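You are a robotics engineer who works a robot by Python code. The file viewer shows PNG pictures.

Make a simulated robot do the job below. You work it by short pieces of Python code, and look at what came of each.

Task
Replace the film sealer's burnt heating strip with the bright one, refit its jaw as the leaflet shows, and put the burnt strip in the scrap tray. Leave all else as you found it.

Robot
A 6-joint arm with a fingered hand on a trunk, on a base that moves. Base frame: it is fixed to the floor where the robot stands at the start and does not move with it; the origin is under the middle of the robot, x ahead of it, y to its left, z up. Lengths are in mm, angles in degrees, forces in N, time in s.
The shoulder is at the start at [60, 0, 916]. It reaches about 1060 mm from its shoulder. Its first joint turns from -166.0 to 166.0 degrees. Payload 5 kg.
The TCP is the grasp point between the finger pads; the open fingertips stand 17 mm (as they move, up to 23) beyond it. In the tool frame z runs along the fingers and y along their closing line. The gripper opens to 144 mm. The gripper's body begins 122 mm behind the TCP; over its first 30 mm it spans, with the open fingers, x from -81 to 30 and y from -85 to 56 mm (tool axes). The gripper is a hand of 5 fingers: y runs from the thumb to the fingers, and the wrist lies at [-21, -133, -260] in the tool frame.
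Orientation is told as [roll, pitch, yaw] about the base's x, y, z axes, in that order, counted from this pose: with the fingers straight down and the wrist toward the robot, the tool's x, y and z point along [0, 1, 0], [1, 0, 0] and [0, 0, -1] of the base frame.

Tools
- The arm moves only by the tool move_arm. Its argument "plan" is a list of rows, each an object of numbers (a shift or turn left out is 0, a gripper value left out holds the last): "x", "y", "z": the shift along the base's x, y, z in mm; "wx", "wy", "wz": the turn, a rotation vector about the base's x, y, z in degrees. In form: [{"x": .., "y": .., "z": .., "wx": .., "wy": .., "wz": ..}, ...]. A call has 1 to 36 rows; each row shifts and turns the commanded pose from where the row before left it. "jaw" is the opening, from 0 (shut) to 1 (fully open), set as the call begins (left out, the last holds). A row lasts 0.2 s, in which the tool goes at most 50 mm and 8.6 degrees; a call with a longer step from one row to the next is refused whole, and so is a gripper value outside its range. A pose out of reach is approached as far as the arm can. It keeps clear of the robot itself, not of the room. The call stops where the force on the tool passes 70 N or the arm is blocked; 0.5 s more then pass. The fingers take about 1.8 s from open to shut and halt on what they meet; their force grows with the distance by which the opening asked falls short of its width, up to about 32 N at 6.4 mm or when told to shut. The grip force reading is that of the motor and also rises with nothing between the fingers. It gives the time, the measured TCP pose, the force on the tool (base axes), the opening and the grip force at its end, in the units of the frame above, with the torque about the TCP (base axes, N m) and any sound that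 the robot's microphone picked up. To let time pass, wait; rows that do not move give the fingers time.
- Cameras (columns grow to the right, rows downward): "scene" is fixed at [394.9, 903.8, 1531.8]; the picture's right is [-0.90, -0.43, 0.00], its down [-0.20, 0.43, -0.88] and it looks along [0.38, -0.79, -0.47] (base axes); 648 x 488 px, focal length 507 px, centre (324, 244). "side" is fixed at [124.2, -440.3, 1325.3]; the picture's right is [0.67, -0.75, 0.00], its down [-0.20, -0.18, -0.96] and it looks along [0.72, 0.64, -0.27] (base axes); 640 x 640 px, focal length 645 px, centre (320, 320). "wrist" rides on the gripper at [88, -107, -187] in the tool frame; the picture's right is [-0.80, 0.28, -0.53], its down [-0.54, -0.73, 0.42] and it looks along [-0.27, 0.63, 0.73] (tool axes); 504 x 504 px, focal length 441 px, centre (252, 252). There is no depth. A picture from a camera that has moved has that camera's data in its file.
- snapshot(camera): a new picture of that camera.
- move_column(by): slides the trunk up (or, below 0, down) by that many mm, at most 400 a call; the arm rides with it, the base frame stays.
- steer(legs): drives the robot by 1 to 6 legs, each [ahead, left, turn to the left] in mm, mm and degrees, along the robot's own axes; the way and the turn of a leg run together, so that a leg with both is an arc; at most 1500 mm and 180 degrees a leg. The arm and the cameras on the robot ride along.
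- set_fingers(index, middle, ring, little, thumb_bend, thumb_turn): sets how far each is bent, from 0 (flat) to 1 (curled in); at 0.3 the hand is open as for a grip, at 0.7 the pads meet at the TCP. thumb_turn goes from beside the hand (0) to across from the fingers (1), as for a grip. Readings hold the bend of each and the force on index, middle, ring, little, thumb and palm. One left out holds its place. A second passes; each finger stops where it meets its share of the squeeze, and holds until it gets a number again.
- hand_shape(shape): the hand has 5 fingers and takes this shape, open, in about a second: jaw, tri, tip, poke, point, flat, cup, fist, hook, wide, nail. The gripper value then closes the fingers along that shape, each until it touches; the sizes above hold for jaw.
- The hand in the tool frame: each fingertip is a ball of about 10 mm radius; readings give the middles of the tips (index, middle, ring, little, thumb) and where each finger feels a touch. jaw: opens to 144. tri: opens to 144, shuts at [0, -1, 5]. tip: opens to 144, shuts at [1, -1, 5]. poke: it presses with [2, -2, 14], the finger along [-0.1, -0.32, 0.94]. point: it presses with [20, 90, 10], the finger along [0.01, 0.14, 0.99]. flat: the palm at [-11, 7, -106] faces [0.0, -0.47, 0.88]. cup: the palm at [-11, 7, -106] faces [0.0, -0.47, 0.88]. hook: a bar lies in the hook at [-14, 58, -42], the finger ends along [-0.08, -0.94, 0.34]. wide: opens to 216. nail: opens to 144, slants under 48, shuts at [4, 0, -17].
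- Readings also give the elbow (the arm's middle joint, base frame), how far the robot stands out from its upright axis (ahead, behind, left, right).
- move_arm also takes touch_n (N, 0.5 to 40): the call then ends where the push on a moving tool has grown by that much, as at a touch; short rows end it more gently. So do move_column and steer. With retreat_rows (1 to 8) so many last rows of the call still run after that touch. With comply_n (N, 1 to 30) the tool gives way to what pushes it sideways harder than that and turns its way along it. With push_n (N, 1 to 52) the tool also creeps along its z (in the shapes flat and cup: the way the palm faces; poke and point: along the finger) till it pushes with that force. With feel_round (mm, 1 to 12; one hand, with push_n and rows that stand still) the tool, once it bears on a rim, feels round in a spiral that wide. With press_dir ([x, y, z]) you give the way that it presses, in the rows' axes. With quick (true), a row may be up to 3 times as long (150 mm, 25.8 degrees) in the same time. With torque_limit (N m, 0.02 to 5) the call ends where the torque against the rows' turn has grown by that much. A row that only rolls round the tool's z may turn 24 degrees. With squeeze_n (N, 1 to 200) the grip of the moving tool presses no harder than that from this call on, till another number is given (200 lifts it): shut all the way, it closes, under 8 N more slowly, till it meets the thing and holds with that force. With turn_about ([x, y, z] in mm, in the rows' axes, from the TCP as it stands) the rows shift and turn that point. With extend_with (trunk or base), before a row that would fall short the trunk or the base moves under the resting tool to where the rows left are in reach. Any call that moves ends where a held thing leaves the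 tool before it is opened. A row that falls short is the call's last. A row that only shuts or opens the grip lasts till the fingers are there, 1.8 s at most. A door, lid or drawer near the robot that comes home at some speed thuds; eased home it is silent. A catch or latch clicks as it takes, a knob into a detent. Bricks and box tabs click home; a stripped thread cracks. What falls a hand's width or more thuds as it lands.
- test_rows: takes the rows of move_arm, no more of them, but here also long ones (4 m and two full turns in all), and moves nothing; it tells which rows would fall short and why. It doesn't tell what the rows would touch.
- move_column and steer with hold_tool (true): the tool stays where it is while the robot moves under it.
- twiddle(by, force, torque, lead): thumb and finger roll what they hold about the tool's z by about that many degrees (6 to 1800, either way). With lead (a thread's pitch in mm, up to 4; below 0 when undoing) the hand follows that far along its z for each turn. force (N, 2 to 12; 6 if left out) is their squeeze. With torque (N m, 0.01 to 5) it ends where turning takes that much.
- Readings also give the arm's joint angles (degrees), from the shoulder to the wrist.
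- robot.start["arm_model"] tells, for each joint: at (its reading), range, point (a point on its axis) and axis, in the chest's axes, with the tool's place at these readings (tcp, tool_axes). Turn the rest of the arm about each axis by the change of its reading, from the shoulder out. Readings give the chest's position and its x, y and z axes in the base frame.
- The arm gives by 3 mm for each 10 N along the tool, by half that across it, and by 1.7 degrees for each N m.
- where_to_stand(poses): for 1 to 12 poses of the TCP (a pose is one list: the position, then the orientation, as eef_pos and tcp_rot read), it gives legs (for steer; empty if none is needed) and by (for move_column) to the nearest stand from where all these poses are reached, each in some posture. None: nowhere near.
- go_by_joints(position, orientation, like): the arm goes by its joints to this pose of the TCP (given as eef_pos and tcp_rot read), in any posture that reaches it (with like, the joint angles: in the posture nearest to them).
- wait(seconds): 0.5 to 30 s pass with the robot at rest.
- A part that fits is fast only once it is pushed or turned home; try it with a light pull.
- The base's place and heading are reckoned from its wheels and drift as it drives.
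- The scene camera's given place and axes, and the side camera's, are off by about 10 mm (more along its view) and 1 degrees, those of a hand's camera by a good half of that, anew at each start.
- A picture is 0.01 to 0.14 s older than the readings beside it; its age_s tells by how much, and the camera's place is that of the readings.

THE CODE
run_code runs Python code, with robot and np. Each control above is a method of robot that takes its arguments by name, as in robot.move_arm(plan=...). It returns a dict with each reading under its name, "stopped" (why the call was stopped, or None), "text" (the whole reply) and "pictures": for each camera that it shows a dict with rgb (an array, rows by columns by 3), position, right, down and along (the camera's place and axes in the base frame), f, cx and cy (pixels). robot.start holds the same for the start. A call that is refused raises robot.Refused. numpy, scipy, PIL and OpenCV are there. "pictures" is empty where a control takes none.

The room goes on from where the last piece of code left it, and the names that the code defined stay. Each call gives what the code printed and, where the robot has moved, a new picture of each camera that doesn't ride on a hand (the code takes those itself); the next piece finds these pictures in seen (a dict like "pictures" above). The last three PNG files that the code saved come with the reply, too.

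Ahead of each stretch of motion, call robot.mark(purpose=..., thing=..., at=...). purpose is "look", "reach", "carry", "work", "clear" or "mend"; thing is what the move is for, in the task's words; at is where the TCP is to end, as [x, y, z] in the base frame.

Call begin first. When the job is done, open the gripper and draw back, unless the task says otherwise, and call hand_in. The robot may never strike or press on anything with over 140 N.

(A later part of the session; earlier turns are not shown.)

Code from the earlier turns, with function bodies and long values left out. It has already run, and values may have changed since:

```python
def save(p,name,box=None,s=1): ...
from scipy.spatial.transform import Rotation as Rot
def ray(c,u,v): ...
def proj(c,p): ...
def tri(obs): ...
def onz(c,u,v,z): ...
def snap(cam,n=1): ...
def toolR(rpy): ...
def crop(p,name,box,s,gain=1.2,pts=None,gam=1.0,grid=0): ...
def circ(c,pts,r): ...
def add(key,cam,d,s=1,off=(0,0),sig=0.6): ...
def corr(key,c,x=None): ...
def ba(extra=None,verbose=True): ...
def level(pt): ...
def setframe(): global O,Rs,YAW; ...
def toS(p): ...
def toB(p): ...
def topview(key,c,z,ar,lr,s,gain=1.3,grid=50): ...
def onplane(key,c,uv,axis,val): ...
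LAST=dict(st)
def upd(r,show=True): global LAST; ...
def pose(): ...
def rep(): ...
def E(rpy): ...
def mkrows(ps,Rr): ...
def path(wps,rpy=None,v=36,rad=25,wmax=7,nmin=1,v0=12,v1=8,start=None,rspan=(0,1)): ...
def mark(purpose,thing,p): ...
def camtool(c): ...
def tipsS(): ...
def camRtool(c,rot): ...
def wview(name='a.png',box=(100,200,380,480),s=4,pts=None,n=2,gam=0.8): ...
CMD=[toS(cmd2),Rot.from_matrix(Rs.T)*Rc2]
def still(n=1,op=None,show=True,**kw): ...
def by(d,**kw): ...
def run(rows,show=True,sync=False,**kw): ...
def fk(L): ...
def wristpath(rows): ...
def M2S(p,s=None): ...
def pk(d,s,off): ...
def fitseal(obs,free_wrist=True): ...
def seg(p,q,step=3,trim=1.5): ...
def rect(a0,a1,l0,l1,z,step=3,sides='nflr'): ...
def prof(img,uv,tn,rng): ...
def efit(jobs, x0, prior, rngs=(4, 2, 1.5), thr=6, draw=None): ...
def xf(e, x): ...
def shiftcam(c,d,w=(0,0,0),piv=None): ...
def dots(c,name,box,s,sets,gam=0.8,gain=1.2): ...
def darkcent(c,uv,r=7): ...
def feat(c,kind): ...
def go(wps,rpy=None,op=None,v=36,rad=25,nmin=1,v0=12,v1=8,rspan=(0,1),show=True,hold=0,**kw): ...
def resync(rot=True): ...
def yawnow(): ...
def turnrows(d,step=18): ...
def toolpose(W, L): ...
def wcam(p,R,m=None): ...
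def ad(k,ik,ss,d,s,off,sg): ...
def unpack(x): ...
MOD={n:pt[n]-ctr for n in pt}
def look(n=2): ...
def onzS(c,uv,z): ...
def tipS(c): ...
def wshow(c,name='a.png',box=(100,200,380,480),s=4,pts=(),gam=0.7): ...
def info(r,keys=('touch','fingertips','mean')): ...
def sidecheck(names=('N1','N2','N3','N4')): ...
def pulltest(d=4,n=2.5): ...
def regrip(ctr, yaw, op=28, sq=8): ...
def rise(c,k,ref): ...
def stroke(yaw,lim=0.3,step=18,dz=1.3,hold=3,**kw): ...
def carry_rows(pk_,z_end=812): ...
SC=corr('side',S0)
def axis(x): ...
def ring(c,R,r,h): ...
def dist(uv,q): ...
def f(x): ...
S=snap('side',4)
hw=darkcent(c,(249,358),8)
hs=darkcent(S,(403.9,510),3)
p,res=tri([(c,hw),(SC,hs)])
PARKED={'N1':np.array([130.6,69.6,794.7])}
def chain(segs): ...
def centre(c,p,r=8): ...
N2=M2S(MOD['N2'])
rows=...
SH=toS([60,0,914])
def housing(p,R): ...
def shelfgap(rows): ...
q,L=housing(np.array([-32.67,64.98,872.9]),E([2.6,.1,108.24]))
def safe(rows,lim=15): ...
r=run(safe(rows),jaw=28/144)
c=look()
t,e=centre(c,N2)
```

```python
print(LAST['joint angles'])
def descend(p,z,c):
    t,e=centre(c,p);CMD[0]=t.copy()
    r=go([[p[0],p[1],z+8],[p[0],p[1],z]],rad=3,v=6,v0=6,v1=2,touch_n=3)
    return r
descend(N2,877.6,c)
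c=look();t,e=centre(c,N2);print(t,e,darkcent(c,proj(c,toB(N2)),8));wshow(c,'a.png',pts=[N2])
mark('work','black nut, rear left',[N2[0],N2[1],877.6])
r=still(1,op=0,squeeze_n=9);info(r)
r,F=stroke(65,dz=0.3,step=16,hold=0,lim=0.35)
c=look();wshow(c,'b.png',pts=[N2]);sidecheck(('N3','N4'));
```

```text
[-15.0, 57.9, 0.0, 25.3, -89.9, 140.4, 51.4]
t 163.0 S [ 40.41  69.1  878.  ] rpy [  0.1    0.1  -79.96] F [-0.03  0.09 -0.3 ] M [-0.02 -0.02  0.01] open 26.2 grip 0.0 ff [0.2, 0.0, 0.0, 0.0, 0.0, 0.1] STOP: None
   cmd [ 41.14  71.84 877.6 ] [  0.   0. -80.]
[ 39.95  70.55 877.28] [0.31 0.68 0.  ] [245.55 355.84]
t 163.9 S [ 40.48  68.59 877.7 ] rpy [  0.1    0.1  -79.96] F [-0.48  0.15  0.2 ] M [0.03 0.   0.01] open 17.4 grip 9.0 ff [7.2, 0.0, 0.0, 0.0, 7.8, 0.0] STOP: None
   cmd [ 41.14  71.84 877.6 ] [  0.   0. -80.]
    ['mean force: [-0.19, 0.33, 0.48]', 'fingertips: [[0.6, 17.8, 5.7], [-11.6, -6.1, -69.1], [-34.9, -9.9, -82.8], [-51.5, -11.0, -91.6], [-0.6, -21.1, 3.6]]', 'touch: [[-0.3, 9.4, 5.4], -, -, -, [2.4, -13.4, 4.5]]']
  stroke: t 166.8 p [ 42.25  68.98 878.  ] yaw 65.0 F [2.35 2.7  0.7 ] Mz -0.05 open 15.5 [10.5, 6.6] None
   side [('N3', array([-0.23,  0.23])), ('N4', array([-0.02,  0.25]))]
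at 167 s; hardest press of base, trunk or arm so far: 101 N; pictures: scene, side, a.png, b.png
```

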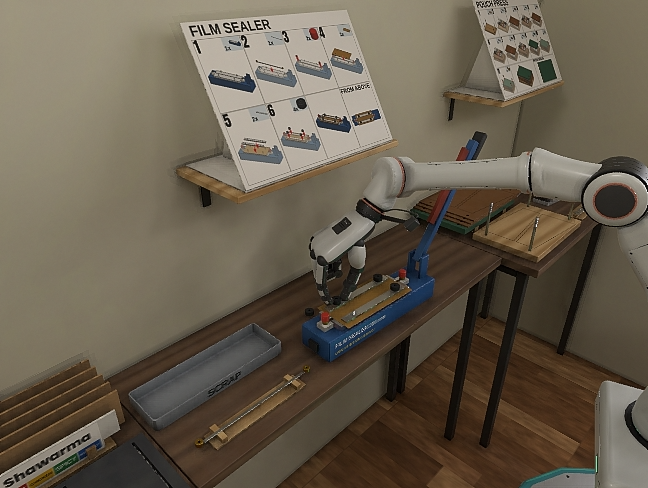

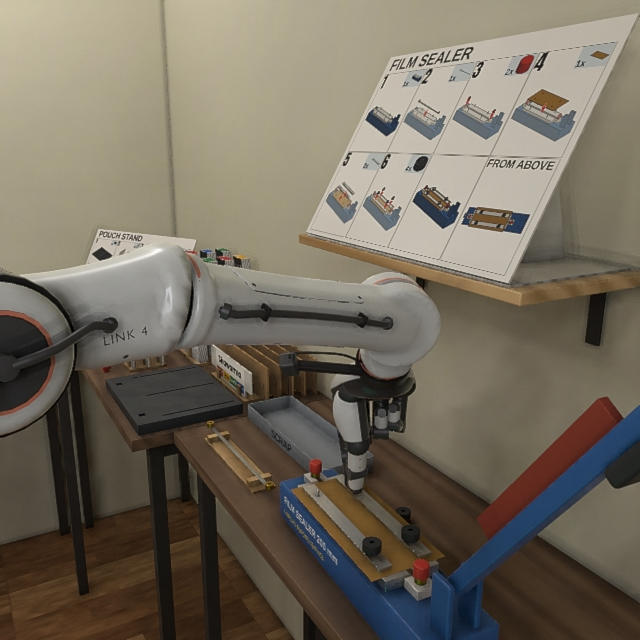

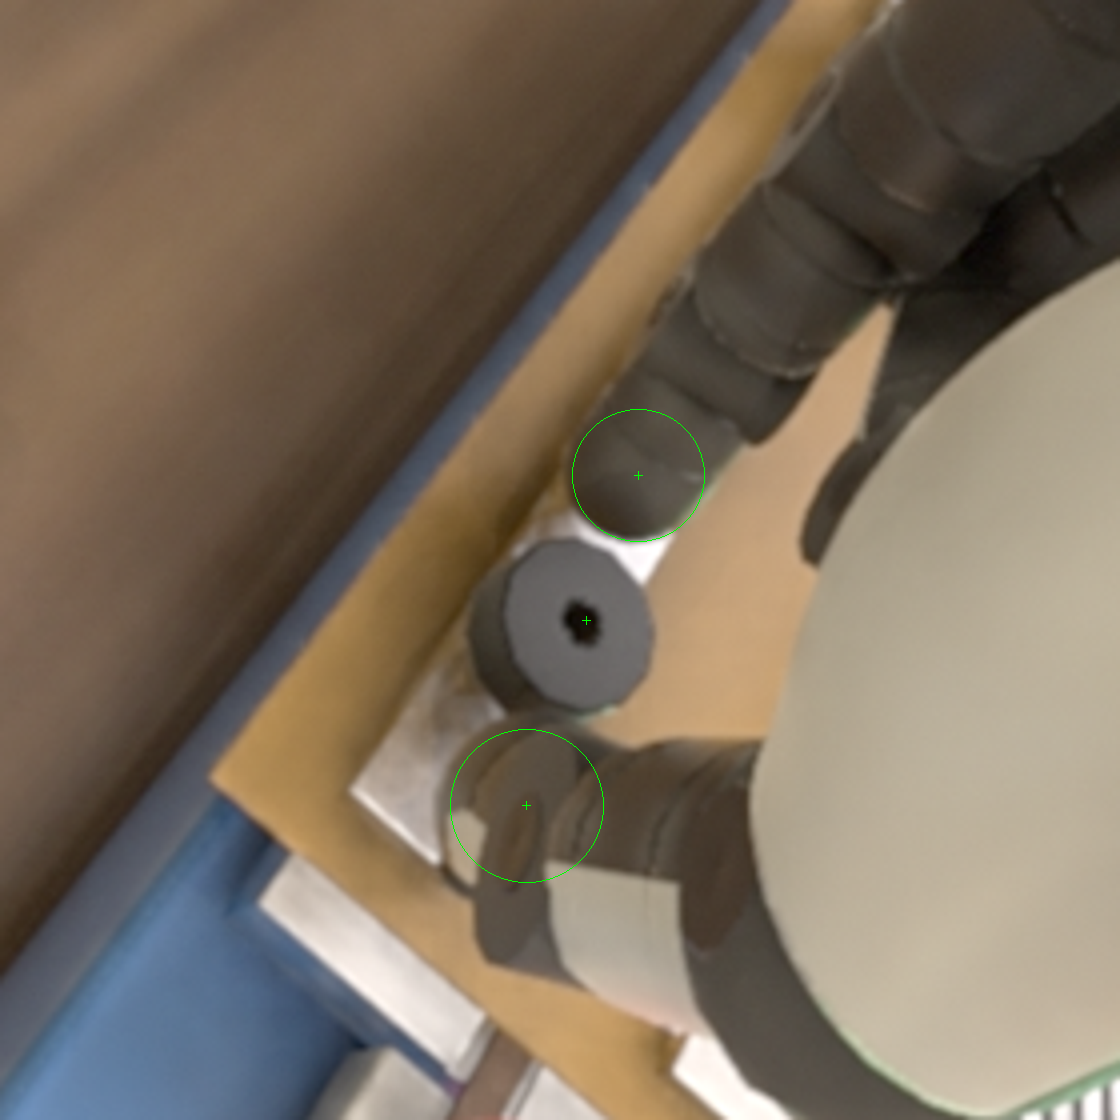

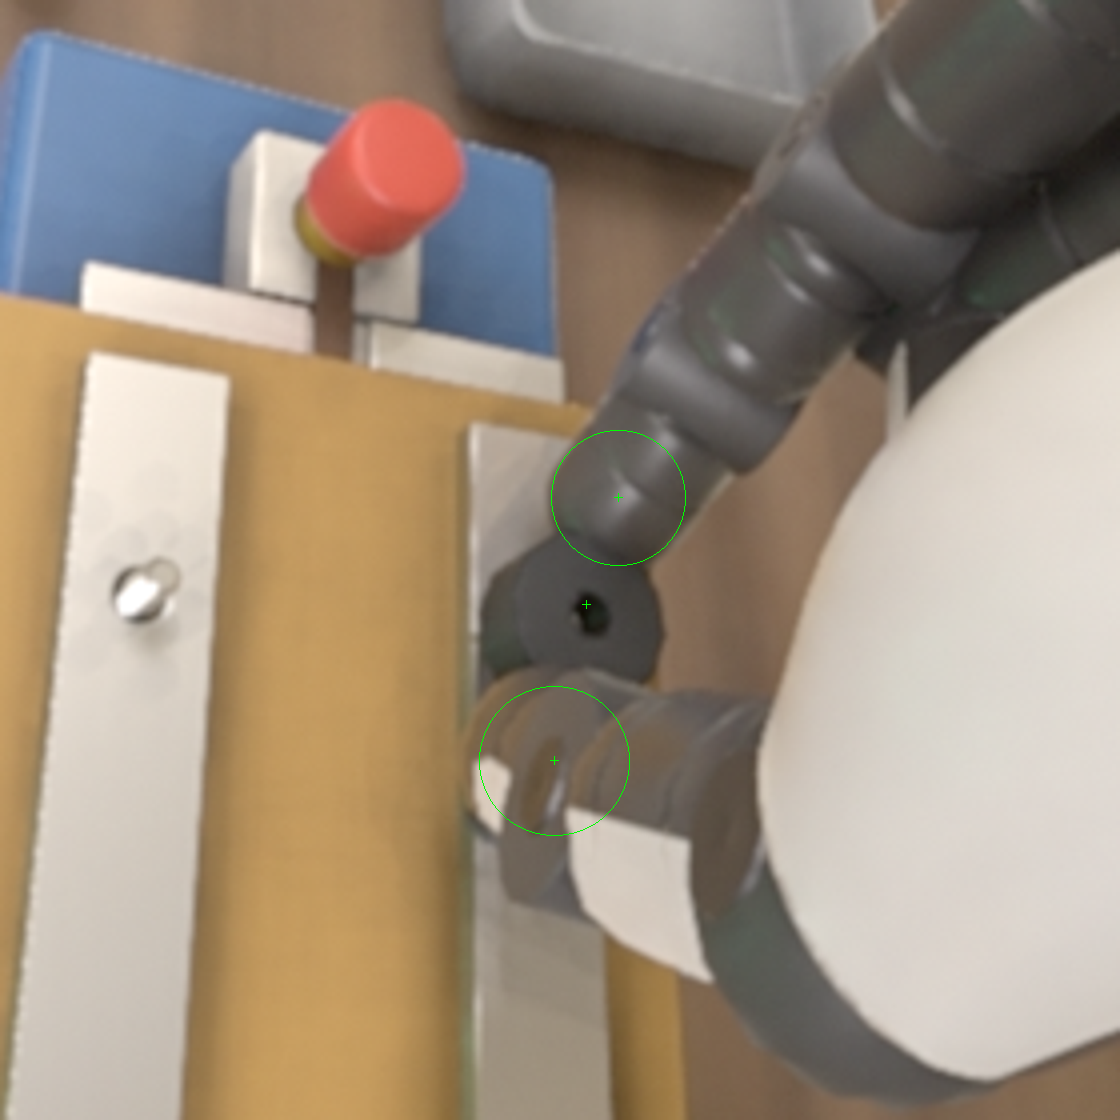

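```python
def undo(p,lo,hi,done,off=(0,0),nmax=14,z0=877.5):
    off=np.array(off,float)
    for i in range(nmax):
        h=0.7*done/360
        c=regrip(np.array([p[0]+off[0],p[1]+off[1],max(z0,p[2]+h+2.9)]),lo)
        t,e=centre(c,p+[0,0,h]);err=t[:2]-p[:2];print('centre err',err,'z',t[2].round(1),'done',done)
        if np.abs(err).max()<4: off-=0.35*err
        done+=hi-lo;test=done>1470
        r,F=stroke(hi,dz=2.8 if test else 0.3,step=19,hold=3 if test else 0)
        if r['stopped']: return 'stopped',done,off
        if max(r['finger forces'])<1: return 'empty',done,off
        if test and F[2]>-1.0: return 'free',done,off
    return 'more',done,off
res=undo(N2,-76,65,145,off=(0.6,1.2));print(res)
c=look();wshow(c,'b.png',pts=[N2]);sidecheck(('N3','N4'));
```

```text
centre err [-0.12 -0.5 ] z 877.7 done 145
  stroke: t 174.0 p [ 44.84  69.13 877.7 ] yaw 64.2 F [1.77 0.71 0.4 ] Mz -0.23 open 14.4 [14.2, 7.0] stopped in row 9: the torque grew by the amount asked; the commanded pose is now the measured one
('stopped', 286, array([0.64, 1.37]))
   side [('N3', array([-0.22,  0.23])), ('N4', array([0.02, 0.27]))]
at 174 s; hardest press of base, trunk or arm so far: 101 N; pictures: scene, side, b.png
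```

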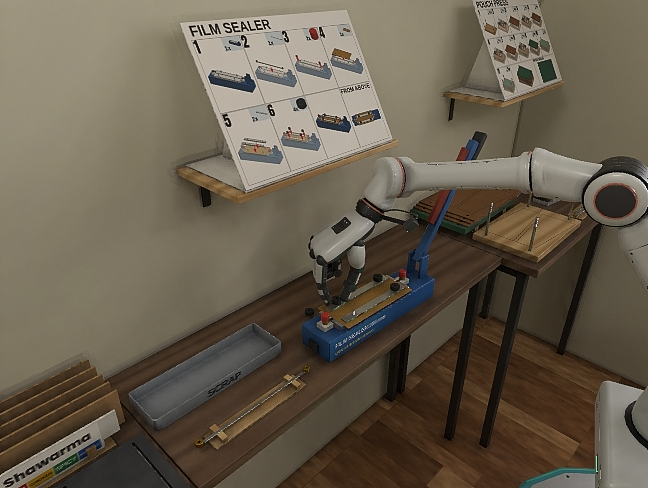

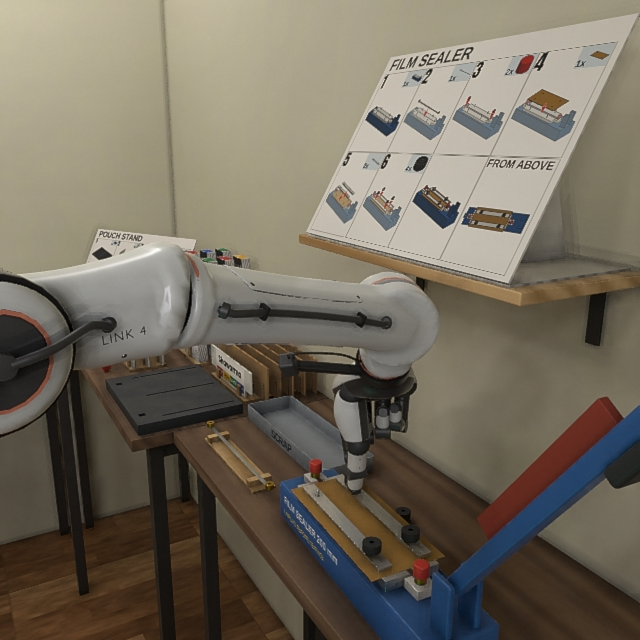

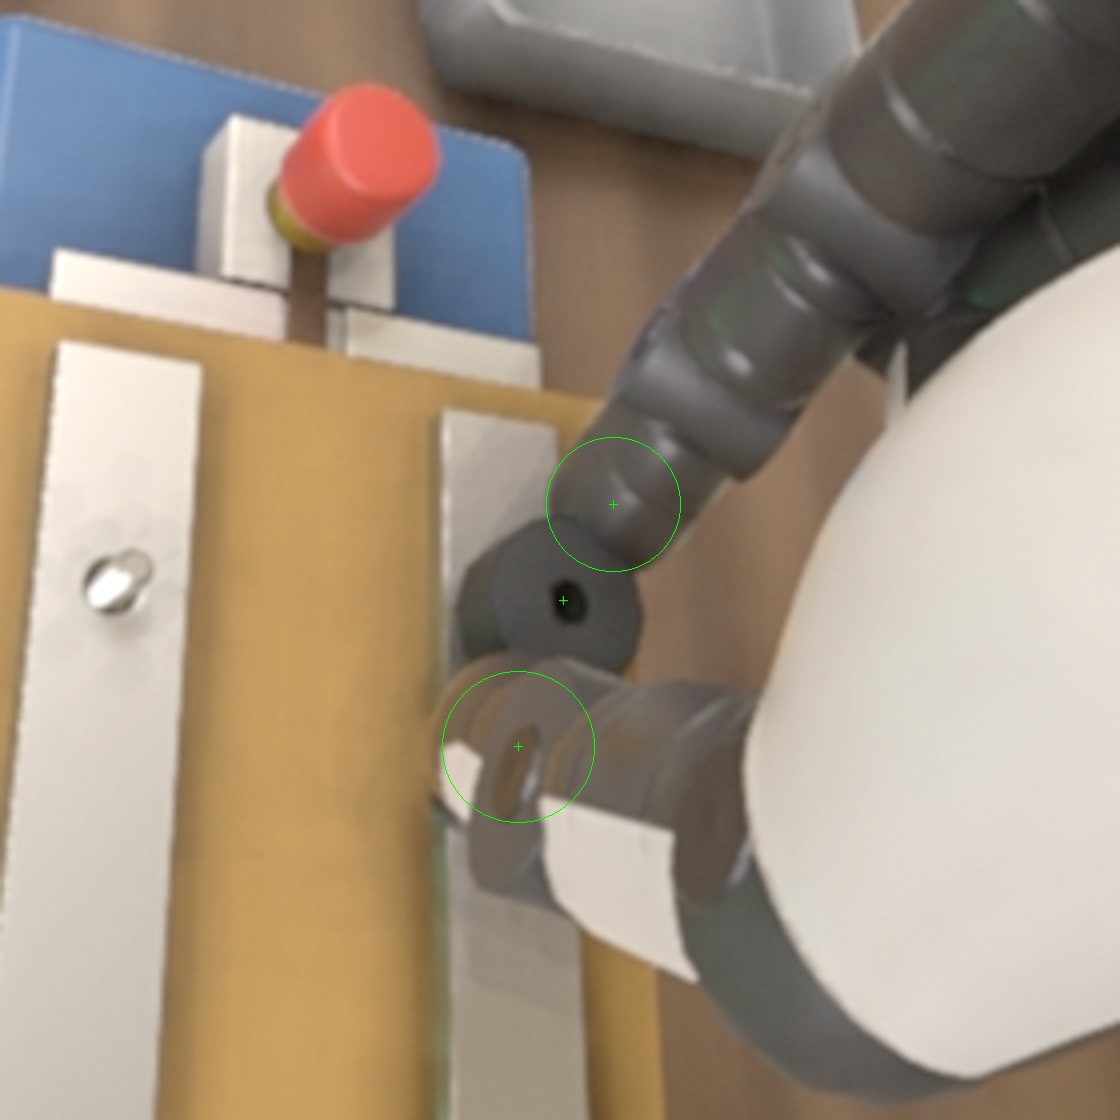

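```python
print(LAST['text']);print(c['tcp'],centre(c,N2+[0,0,.5]))
C=snap('scene',3);crop(C,'c.png',(310,275,370,325),16,gam=0.6)
```

```text
t: 174.0
eef_pos: [764.1, 49.8, 877.7]
tcp_rot: [-0.8, -0.1, 45.4]
wrist_force: [1.9, 0.1, 0.4]
moment: [-0.06, -0.13, -0.23]
opening: 14.4
finger_force: 8.1
shape: tip
bend: [0.63, 1.0, 1.0, 1.0, 0.65, 1.0]
finger forces: [14.2, 0.0, 0.0, 0.1, 7.0, 0.0]
fingertips: [[0.9, 18.6, 7.4], [-12.0, -3.0, -83.1], [-37.0, -5.5, -92.9], [-52.3, -8.1, -99.9], [4.2, -19.4, 3.6]]
touch: [[3.0, 18.3, 13.8], -, -, -, [3.5, -10.5, 3.6]]
joint angles: [5.5, 30.9, 0.0, 72.7, 16.4, 65.0, -83.3]
elbow: [275.9, -20.6, 1198.8]
joints allow a turn about the tool's z of: [140.0, -40.0]
trunk travel left (down, up): [-323.0, 267.0]
robot x, y, heading: [1.3, -0.8, 0.2]
stands out: [848.0, 319.0, 319.0, 319.0]
chest position: [0.3, 0.5, 913.7]
chest axes: [[1.0, 0.0003, -0.0016], [-0.0003, 1.0, -0.0004], [0.0016, 0.0004, 1.0]]
hardest press of base, trunk or arm so far: 101 N
stops so far: 2
stopped in row 9: the torque grew by the amount asked; the commanded pose is now the measured one
[ 44.68  69.13 878.18] (array([ 44.22,  69.51, 878.18]), array([ 0.46, -0.38,  0.  ]))
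at 174 s; hardest press of base, trunk or arm so far: 101 N; pictures: c.png
```

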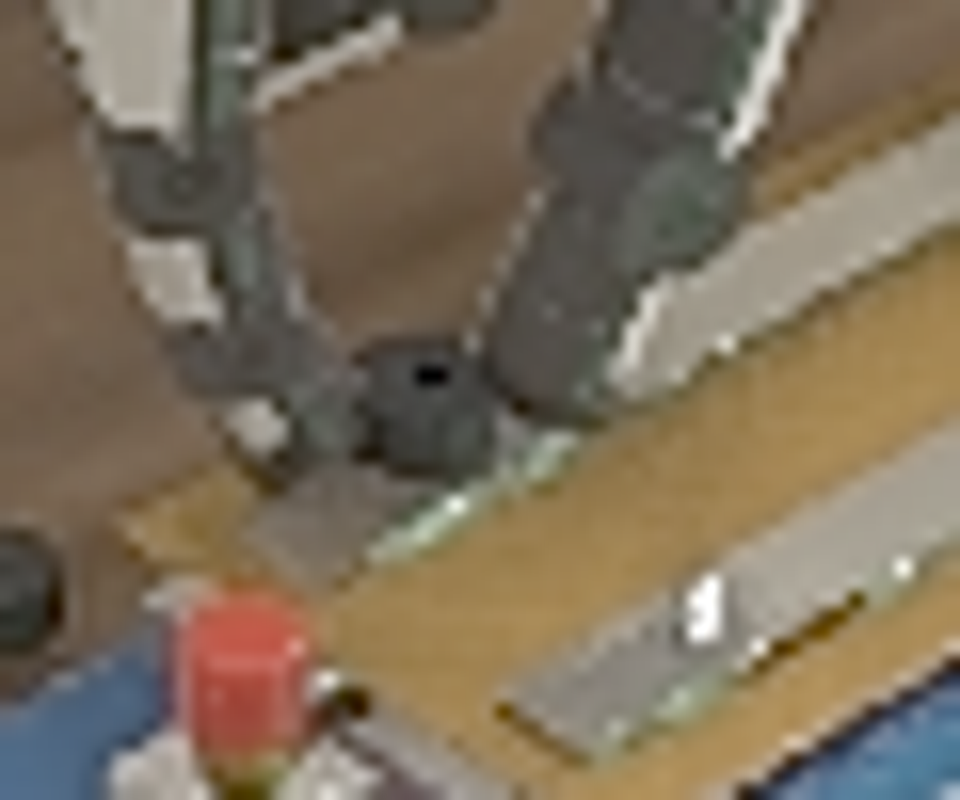

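```python
def regrip(ctr,yaw,op=28,sq=8,close=True):
    y0=yawnow()
    rows=mkrows([CMD[0],ctr],[CMD[1],E([0,0,y0])])+[dict(x=0)]+turnrows(yaw-y0,22)
    r=run(safe(rows),show=False,jaw=op/144)
    if r['stopped']: rep();raise RuntimeError(r['stopped'])
    c=look()
    if close:
        r=run([dict(x=0)],show=False,jaw=0,squeeze_n=sq)
        if r['stopped']: rep();raise RuntimeError(r['stopped'])
    return c
def undo(p,lo,hi,done,off=(0,0),nmax=14,z0=878.7):
    off=np.array(off,float)
    for i in range(nmax):
        h=0.7*done/360
        c=regrip(np.array([p[0]+off[0],p[1]+off[1],max(z0,p[2]+h+3.0)]),lo)
        t,e=centre(c,p+[0,0,h]);err=t[:2]-p[:2];print('centre err',err,'z',t[2].round(1),'tilt',pose()[1].as_euler('xyz',degrees=True)[:2],'done',done)
        if np.abs(err).max()<4: off-=0.4*err
        done+=hi-lo;test=done>1470
        r,F=stroke(hi,dz=2.8 if test else 0.4,step=19,hold=3 if test else 0,lim=0.25)
        if r['stopped']: return 'stopped',done,off
        if max(r['finger forces'])<1: return 'empty',done,off
        if test and F[2]>-1.0: return 'free',done,off
    return 'more',done,off
CMD[0]=np.array([44.3,69.4,878.0]);CMD[1]=E([-0.5,0,64.6])
res=undo(N2,-76,65,275,off=(0,0),nmax=3);print(res)
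c=look();wshow(c,'b.png',pts=[N2]);sidecheck(('N3','N4'));
```

```text
centre err [-0.85  0.08] z 878.5 tilt [-0.3 -0.2] done 275
  stroke: t 181.2 p [ 41.    71.41 878.7 ] yaw 65.2 F [1.68 0.04 0.1 ] Mz -0.04 open 15.4 [7.3, 6.8] None
centre err [0.71 0.82] z 879.1 tilt [-0.4 -0.2] done 416
  stroke: t 190.5 p [ 41.51  70.84 879.2 ] yaw 65.0 F [-0.25 -0.19 -2.7 ] Mz -0.05 open 14.7 [7.4, 7.2] None
centre err [-0.03  0.53] z 878.8 tilt [-0.4 -0.3] done 557
  stroke: t 198.5 p [ 42.48  71.39 878.5 ] yaw 65.3 F [ 2.29  1.95 -1.  ] Mz -0.04 open 14.2 [8.0, 6.4] None
('more', 698, array([ 0.07, -0.57]))
   side [('N3', array([-0.22,  0.24])), ('N4', array([0.01, 0.29]))]
at 198 s; hardest press of base, trunk or arm so far: 101 N; pictures: scene, side, b.png
```

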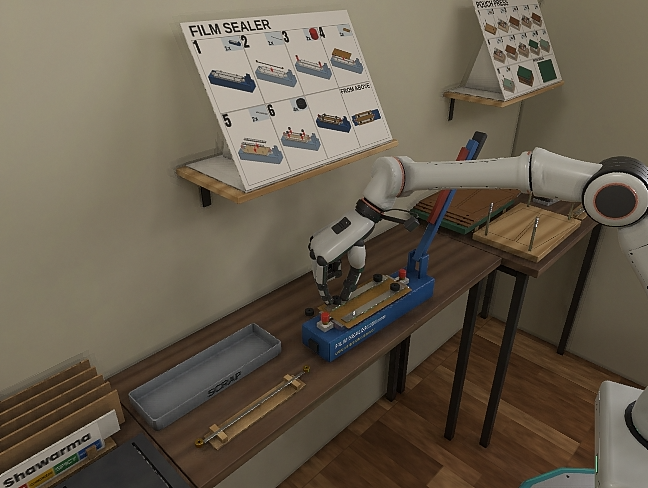

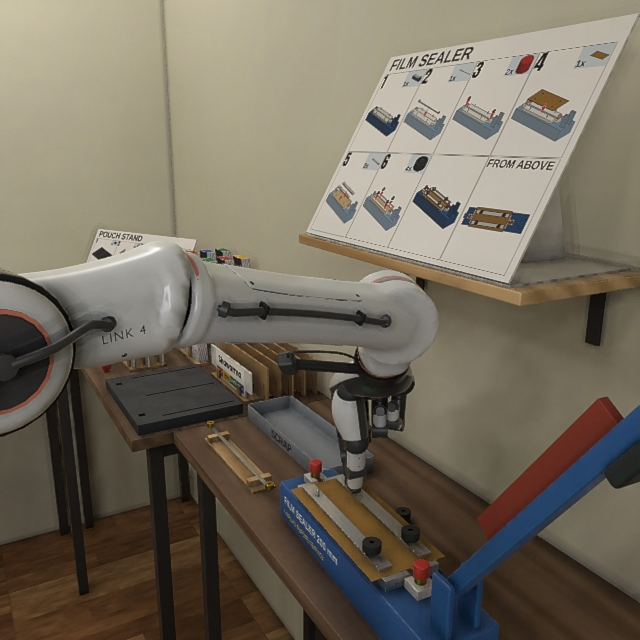

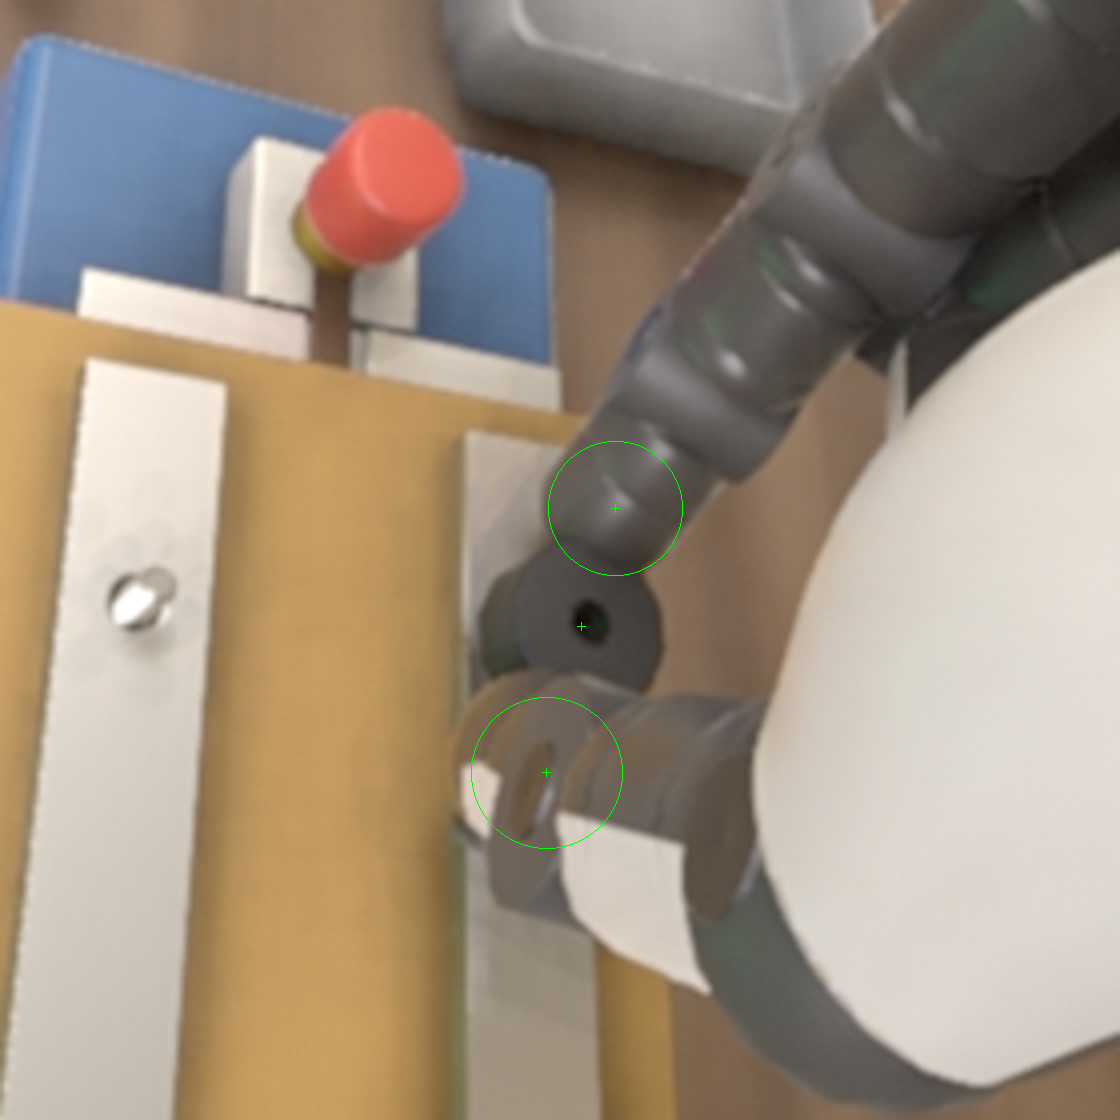

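```python
res=undo(N2,-76,65,res[1],off=res[2],nmax=9);print(res)
c=look();wshow(c,'b.png',pts=[N2]);sidecheck(('N3','N4'));print(c['tcp'],darkcent(c,(247,355),8))
```

```text
centre err [-0.36  0.48] z 878.4 tilt [-0.1 -0.4] done 698
  stroke: t 206.7 p [ 41.99  69.74 878.9 ] yaw 65.3 F [ 3.43  2.33 -0.7 ] Mz -0.03 open 14.3 [8.7, 5.9] None
centre err [-0.05  0.53] z 878.7 tilt [-0.2 -0.2] done 839
  stroke: t 214.7 p [ 40.94  70.33 878.7 ] yaw 65.1 F [-0.06  0.19  0.5 ] Mz -0.05 open 16.1 [6.8, 6.3] None
centre err [-1.35 -1.  ] z 877.6 tilt [-0.2 -0.4] done 980
  stroke: t 222.4 p [ 42.02  69.65 879.5 ] yaw 65.3 F [ 0.52  1.87 -2.3 ] Mz -0.04 open 19.3 [7.6, 5.5] None
centre err [0.79 0.34] z 878.9 tilt [-0.3 -0.1] done 1121
  stroke: t 230.1 p [ 41.92  69.61 879.3 ] yaw 65.4 F [ 1.07  0.26 -0.2 ] Mz -0.03 open 18.9 [7.3, 6.8] None
centre err [0.13 0.59] z 879.2 tilt [-0.4 -0.2] done 1262
  stroke: t 237.6 p [ 41.42  69.55 879.2 ] yaw 65.5 F [ 0.15  0.48 -0.4 ] Mz 0.02 open 15.1 [8.0, 7.2] None
centre err [-0.16 -0.22] z 878.9 tilt [-0.3 -0.1] done 1403
  stroke: t 245.8 p [ 41.47  70.94 883.5 ] yaw 65.3 F [-0.08  0.78 -0.12] Mz 0.0 open 18.1 [8.1, 7.5] None
('free', 1544, array([ 0.47, -0.86]))
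   side [('N3', array([-0.2 ,  0.23])), ('N4', array([0.  , 0.29]))]
[ 41.47  71.08 882.85] [249.31 354.91]
at 246 s; hardest press of base, trunk or arm so far: 101 N; pictures: scene, side, b.png
```

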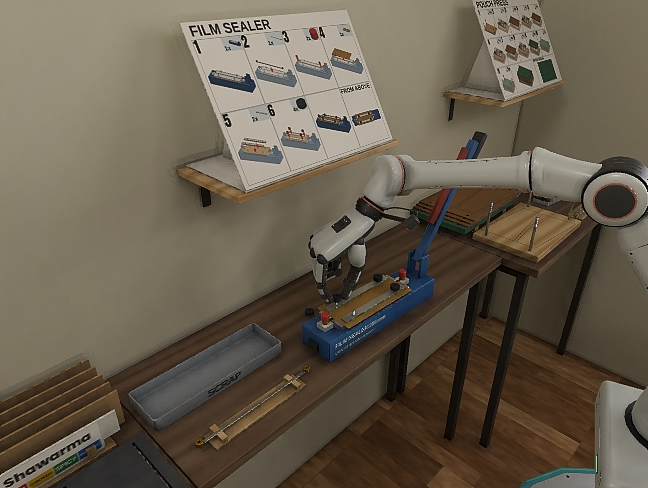

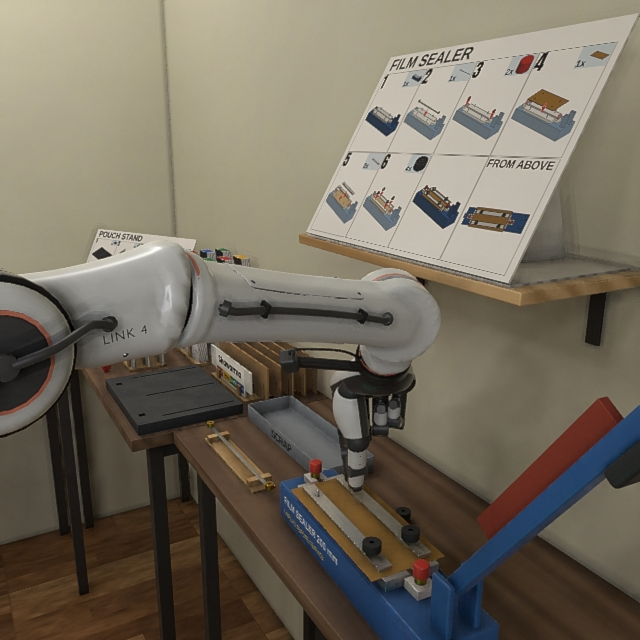

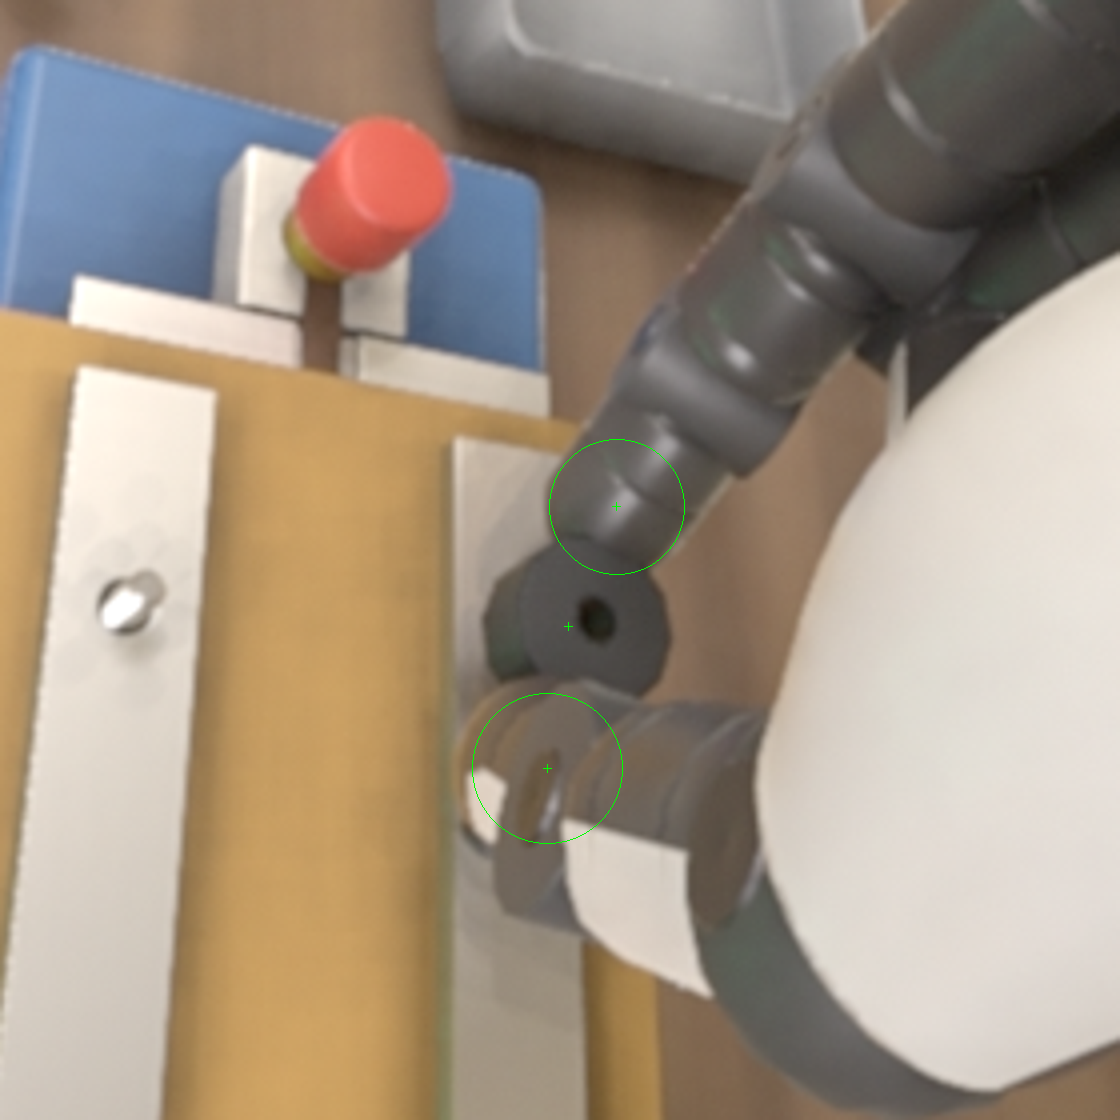

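```python
PARK=dict(N2=[184,95],N3=[131,-40],N4=[184,-65])
def carry_nut(pk_,thing):
    mark('carry',thing,[pk_[0],pk_[1],798.5])
    r=by([0,0,11],v=6,v0=3,v1=6,touch_n=4,show=False)
    if r['stopped']: rep();raise RuntimeError('held')
    p=CMD[0].copy();zt=903
    mid=[max(55,p[0]+25),0.5*(pk_[1]+p[1]),zt]
    wps=[[129,pk_[1],zt],[131,pk_[1],824]]+([[pk_[0],pk_[1],824]] if pk_[0]>140 else [])+[[pk_[0],pk_[1],804]]
    rows=chain([([[p[0],p[1],zt],mid],[0,0,6],dict(v0=20,v1=40,wmax=8.3,rad=6)),(wps,[0,0,0],dict(v0=14,v1=7,v=32,rad=22,rspan=(0,0.4)))])
    print(len(rows),shelfgap(rows).min())
    r=run(safe(rows),show=False)
    if r['stopped']: rep();raise RuntimeError('stop')
    r=by([0,0,-10],v=1.5,v0=2,v1=1.5,touch_n=1.8);info(r)
    c=look();print(c['tcp'],darkcent(c,(247,355),8));return c
c=carry_nut(PARK['N2'],'black nut, rear left');wshow(c,'a.png')
if LAST['stopped']:
    mark('clear','black nut, rear left',CMD[0])
    r=still(1,op=27);c=look();wshow(c,'b.png');u=darkcent(c,(247,356),8);print(u,onzS(c,u,794.7))
```

```text
17 21.509240642754886
t 252.8 S [185.14  93.95 798.1 ] rpy [ 0.1  -0.    0.34] F [1.17 0.61 0.4 ] M [ 0.03  0.02 -0.03] open 17.0 grip 8.5 ff [7.7, 0.0, 0.1, 0.1, 8.7, 0.0] STOP: stopped in row 7: the force on the tool changed by as much as was asked; the commanded pose now lies on the row's line, as far along as the tool got
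   cmd [184.   95.  798.1] [0. 0. 0.]
    ['fingertips: [[1.1, 17.8, 5.3], [-11.8, -2.8, -83.1], [-36.1, -6.7, -92.7], [-52.7, -7.9, -100.4], [-0.3, -19.6, 4.4]]', 'touch: [[-0.3, 10.2, 5.5], -, -, -, [1.1, -12.4, 5.4]]']
[184.77  94.33 797.94] [248.91 355.53]
t 254.1 S [185.17  93.86 798.1 ] rpy [ 0.1  -0.1   0.34] F [0.41 0.67 1.3 ] M [-0.   -0.02  0.02] open 26.8 grip 0.1 ff [0.4, 0.0, 0.0, 0.1, 0.4, 0.0] STOP: None
   cmd [184.   95.  798.1] [0. 0. 0.]
[247.43 356.44] [183.8   94.74 794.7 ]
at 254 s; hardest press of base, trunk or arm so far: 101 N; pictures: scene, side, a.png, b.png
```

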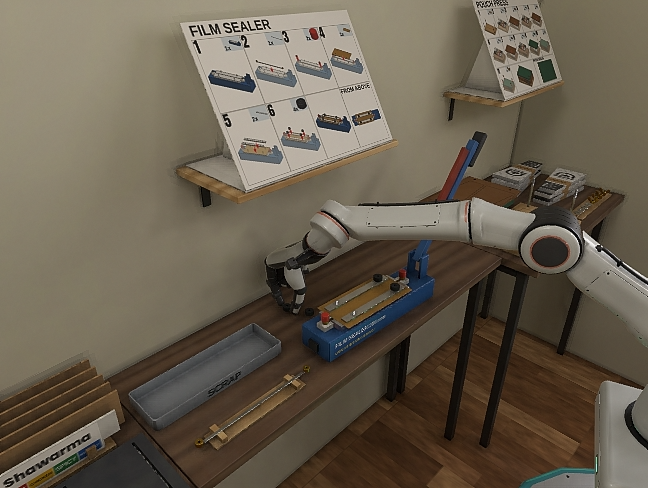

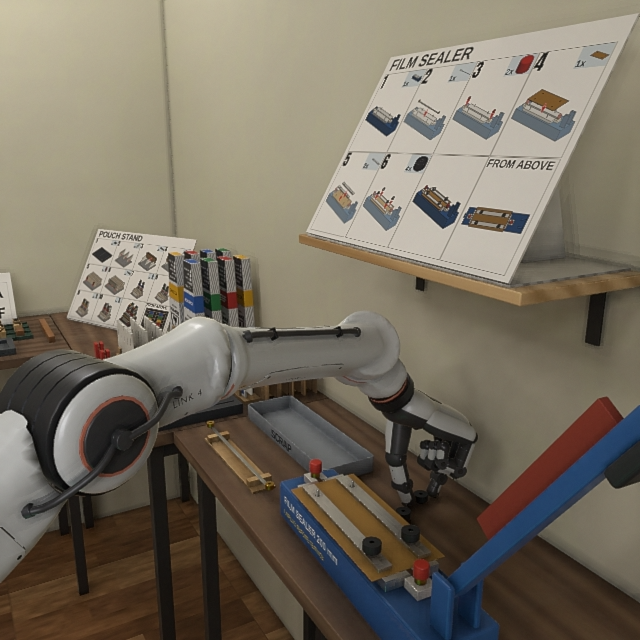

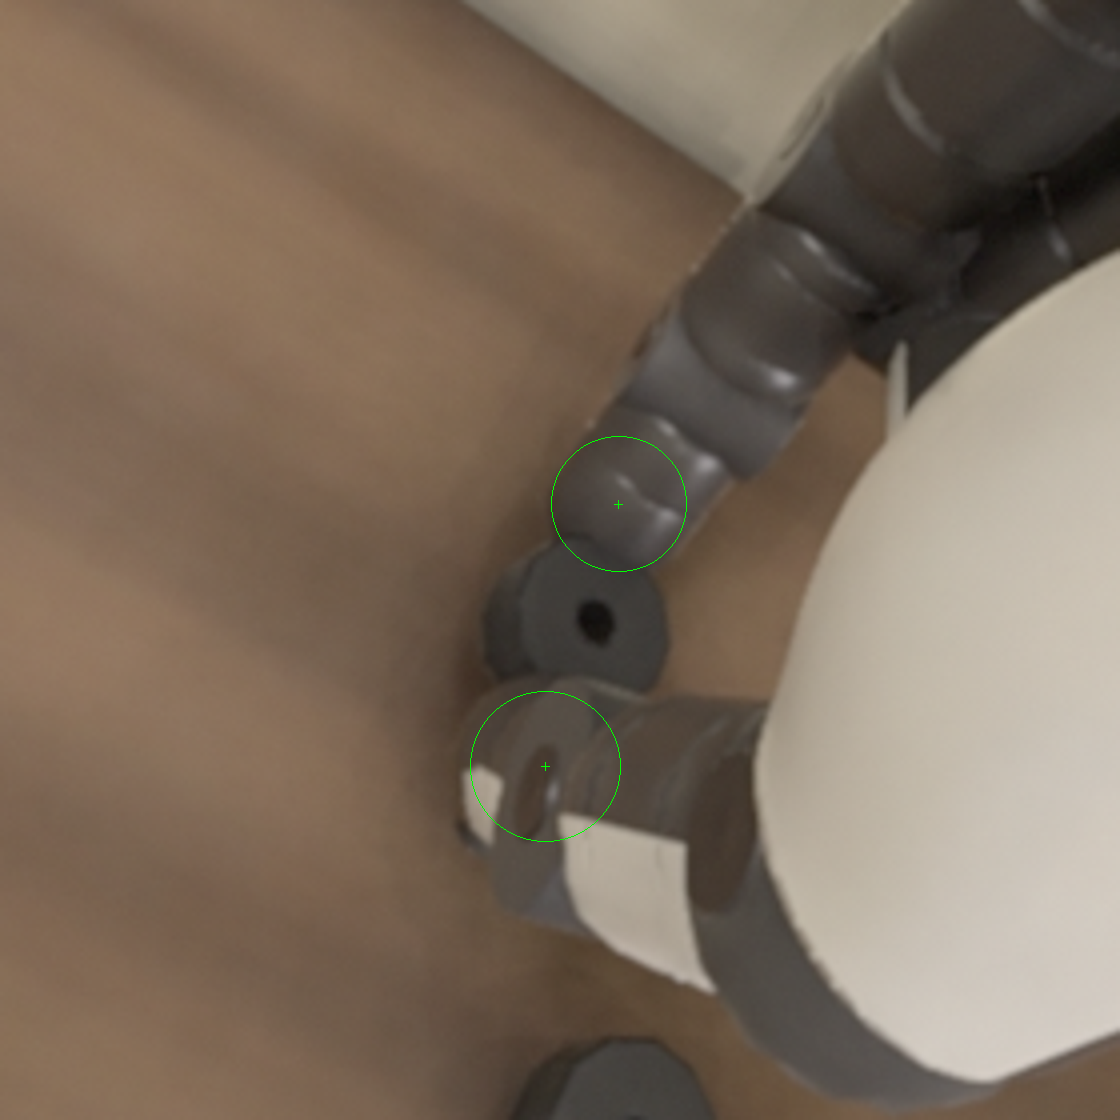

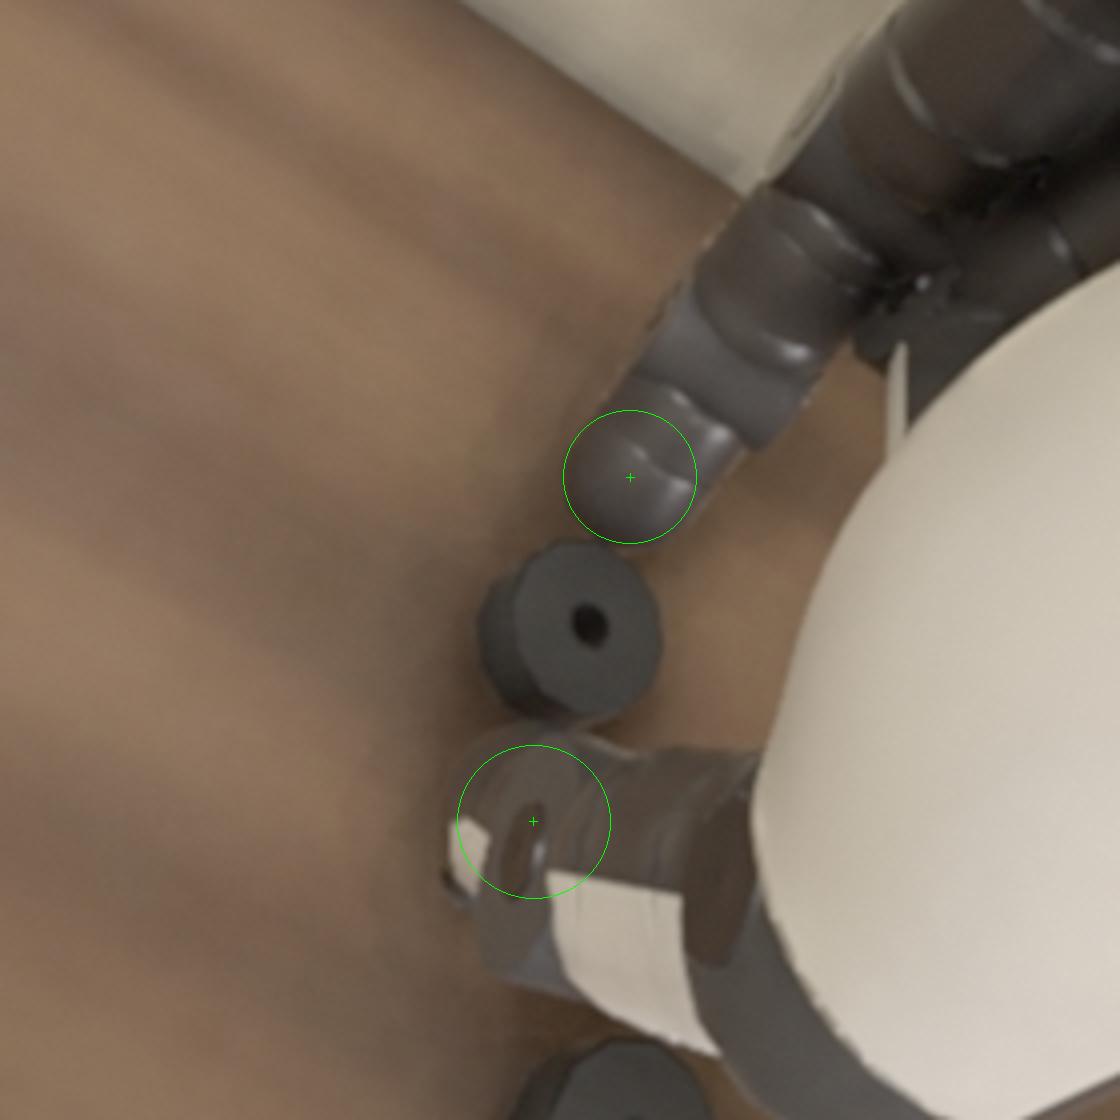

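```python
PARKED['N2']=np.array([183.8,94.7,794.7])
def from_park(tgt,yaw,zend=894):
    p=CMD[0].copy()
    wps=([[p[0],p[1],824],[131,p[1],826]] if p[0]>140 else [[p[0],p[1],830]])+[[127,p[1]+0.12*(tgt[1]-p[1]),895]]
    return chain([(wps,[0,0,0],dict(v0=10,v1=40,v=32,rad=12)),([[100,p[1]+0.3*(tgt[1]-p[1]),906],[tgt[0],tgt[1],904],[tgt[0],tgt[1],zend]],[0,0,yaw],dict(v0=30,v1=30,wmax=8.3,rad=12))])
N3=M2S(MOD['N3'])
rows=from_park(N3,-90);chk=rows+[dict(z=-16)]+[dict(wz=175/8)]*8
print(len(rows),shelfgap(chk).round(0));tx=robot.test_rows(plan=chk)['text'];print(tx)
if tx.startswith('every'):
    mark('reach','black nut, front right',[N3[0],N3[1],878.5])
    r=run(safe(rows),jaw=28/144);print(r['joint angles'])
    c=look();t,e=centre(c,N3);print(t,e);wshow(c,'a.png',pts=[N3])
```

```text
18 [ 43.  28.  38.  41.  28.  22.  34.  43.  52.  61.  68.  72.  74.  74.  72.  69.  66.  57.  58. 105. 143. 158. 158. 147. 129.  86.  36.]
every row is in reach
fingertips at the last pose, as now bent (base frame): [[668.0, -35.0, 871.0], [669.0, -64.0, 960.0], [690.0, -76.0, 970.0], [704.0, -85.0, 977.0], [650.0, -81.0, 873.0]]
t 258.2 S [-19.81 -65.66 893.9 ] rpy [ -0.1    0.   -89.76] F [1.1  0.48 0.1 ] M [0.01 0.01 0.01] open 27.3 grip 0.0 ff [0.0, 0.0, 0.0, 0.1, 0.0, 0.0] STOP: None
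   cmd [-19.87 -64.84 894.  ] [  0.   0. -90.]
[-7.0, 30.9, 0.0, 70.5, -72.6, 117.7, 77.7]
[-20.61 -64.39 893.18] [0.54 0.26 0.  ]
at 258 s; hardest press of base, trunk or arm so far: 101 N; pictures: scene, side, a.png
```

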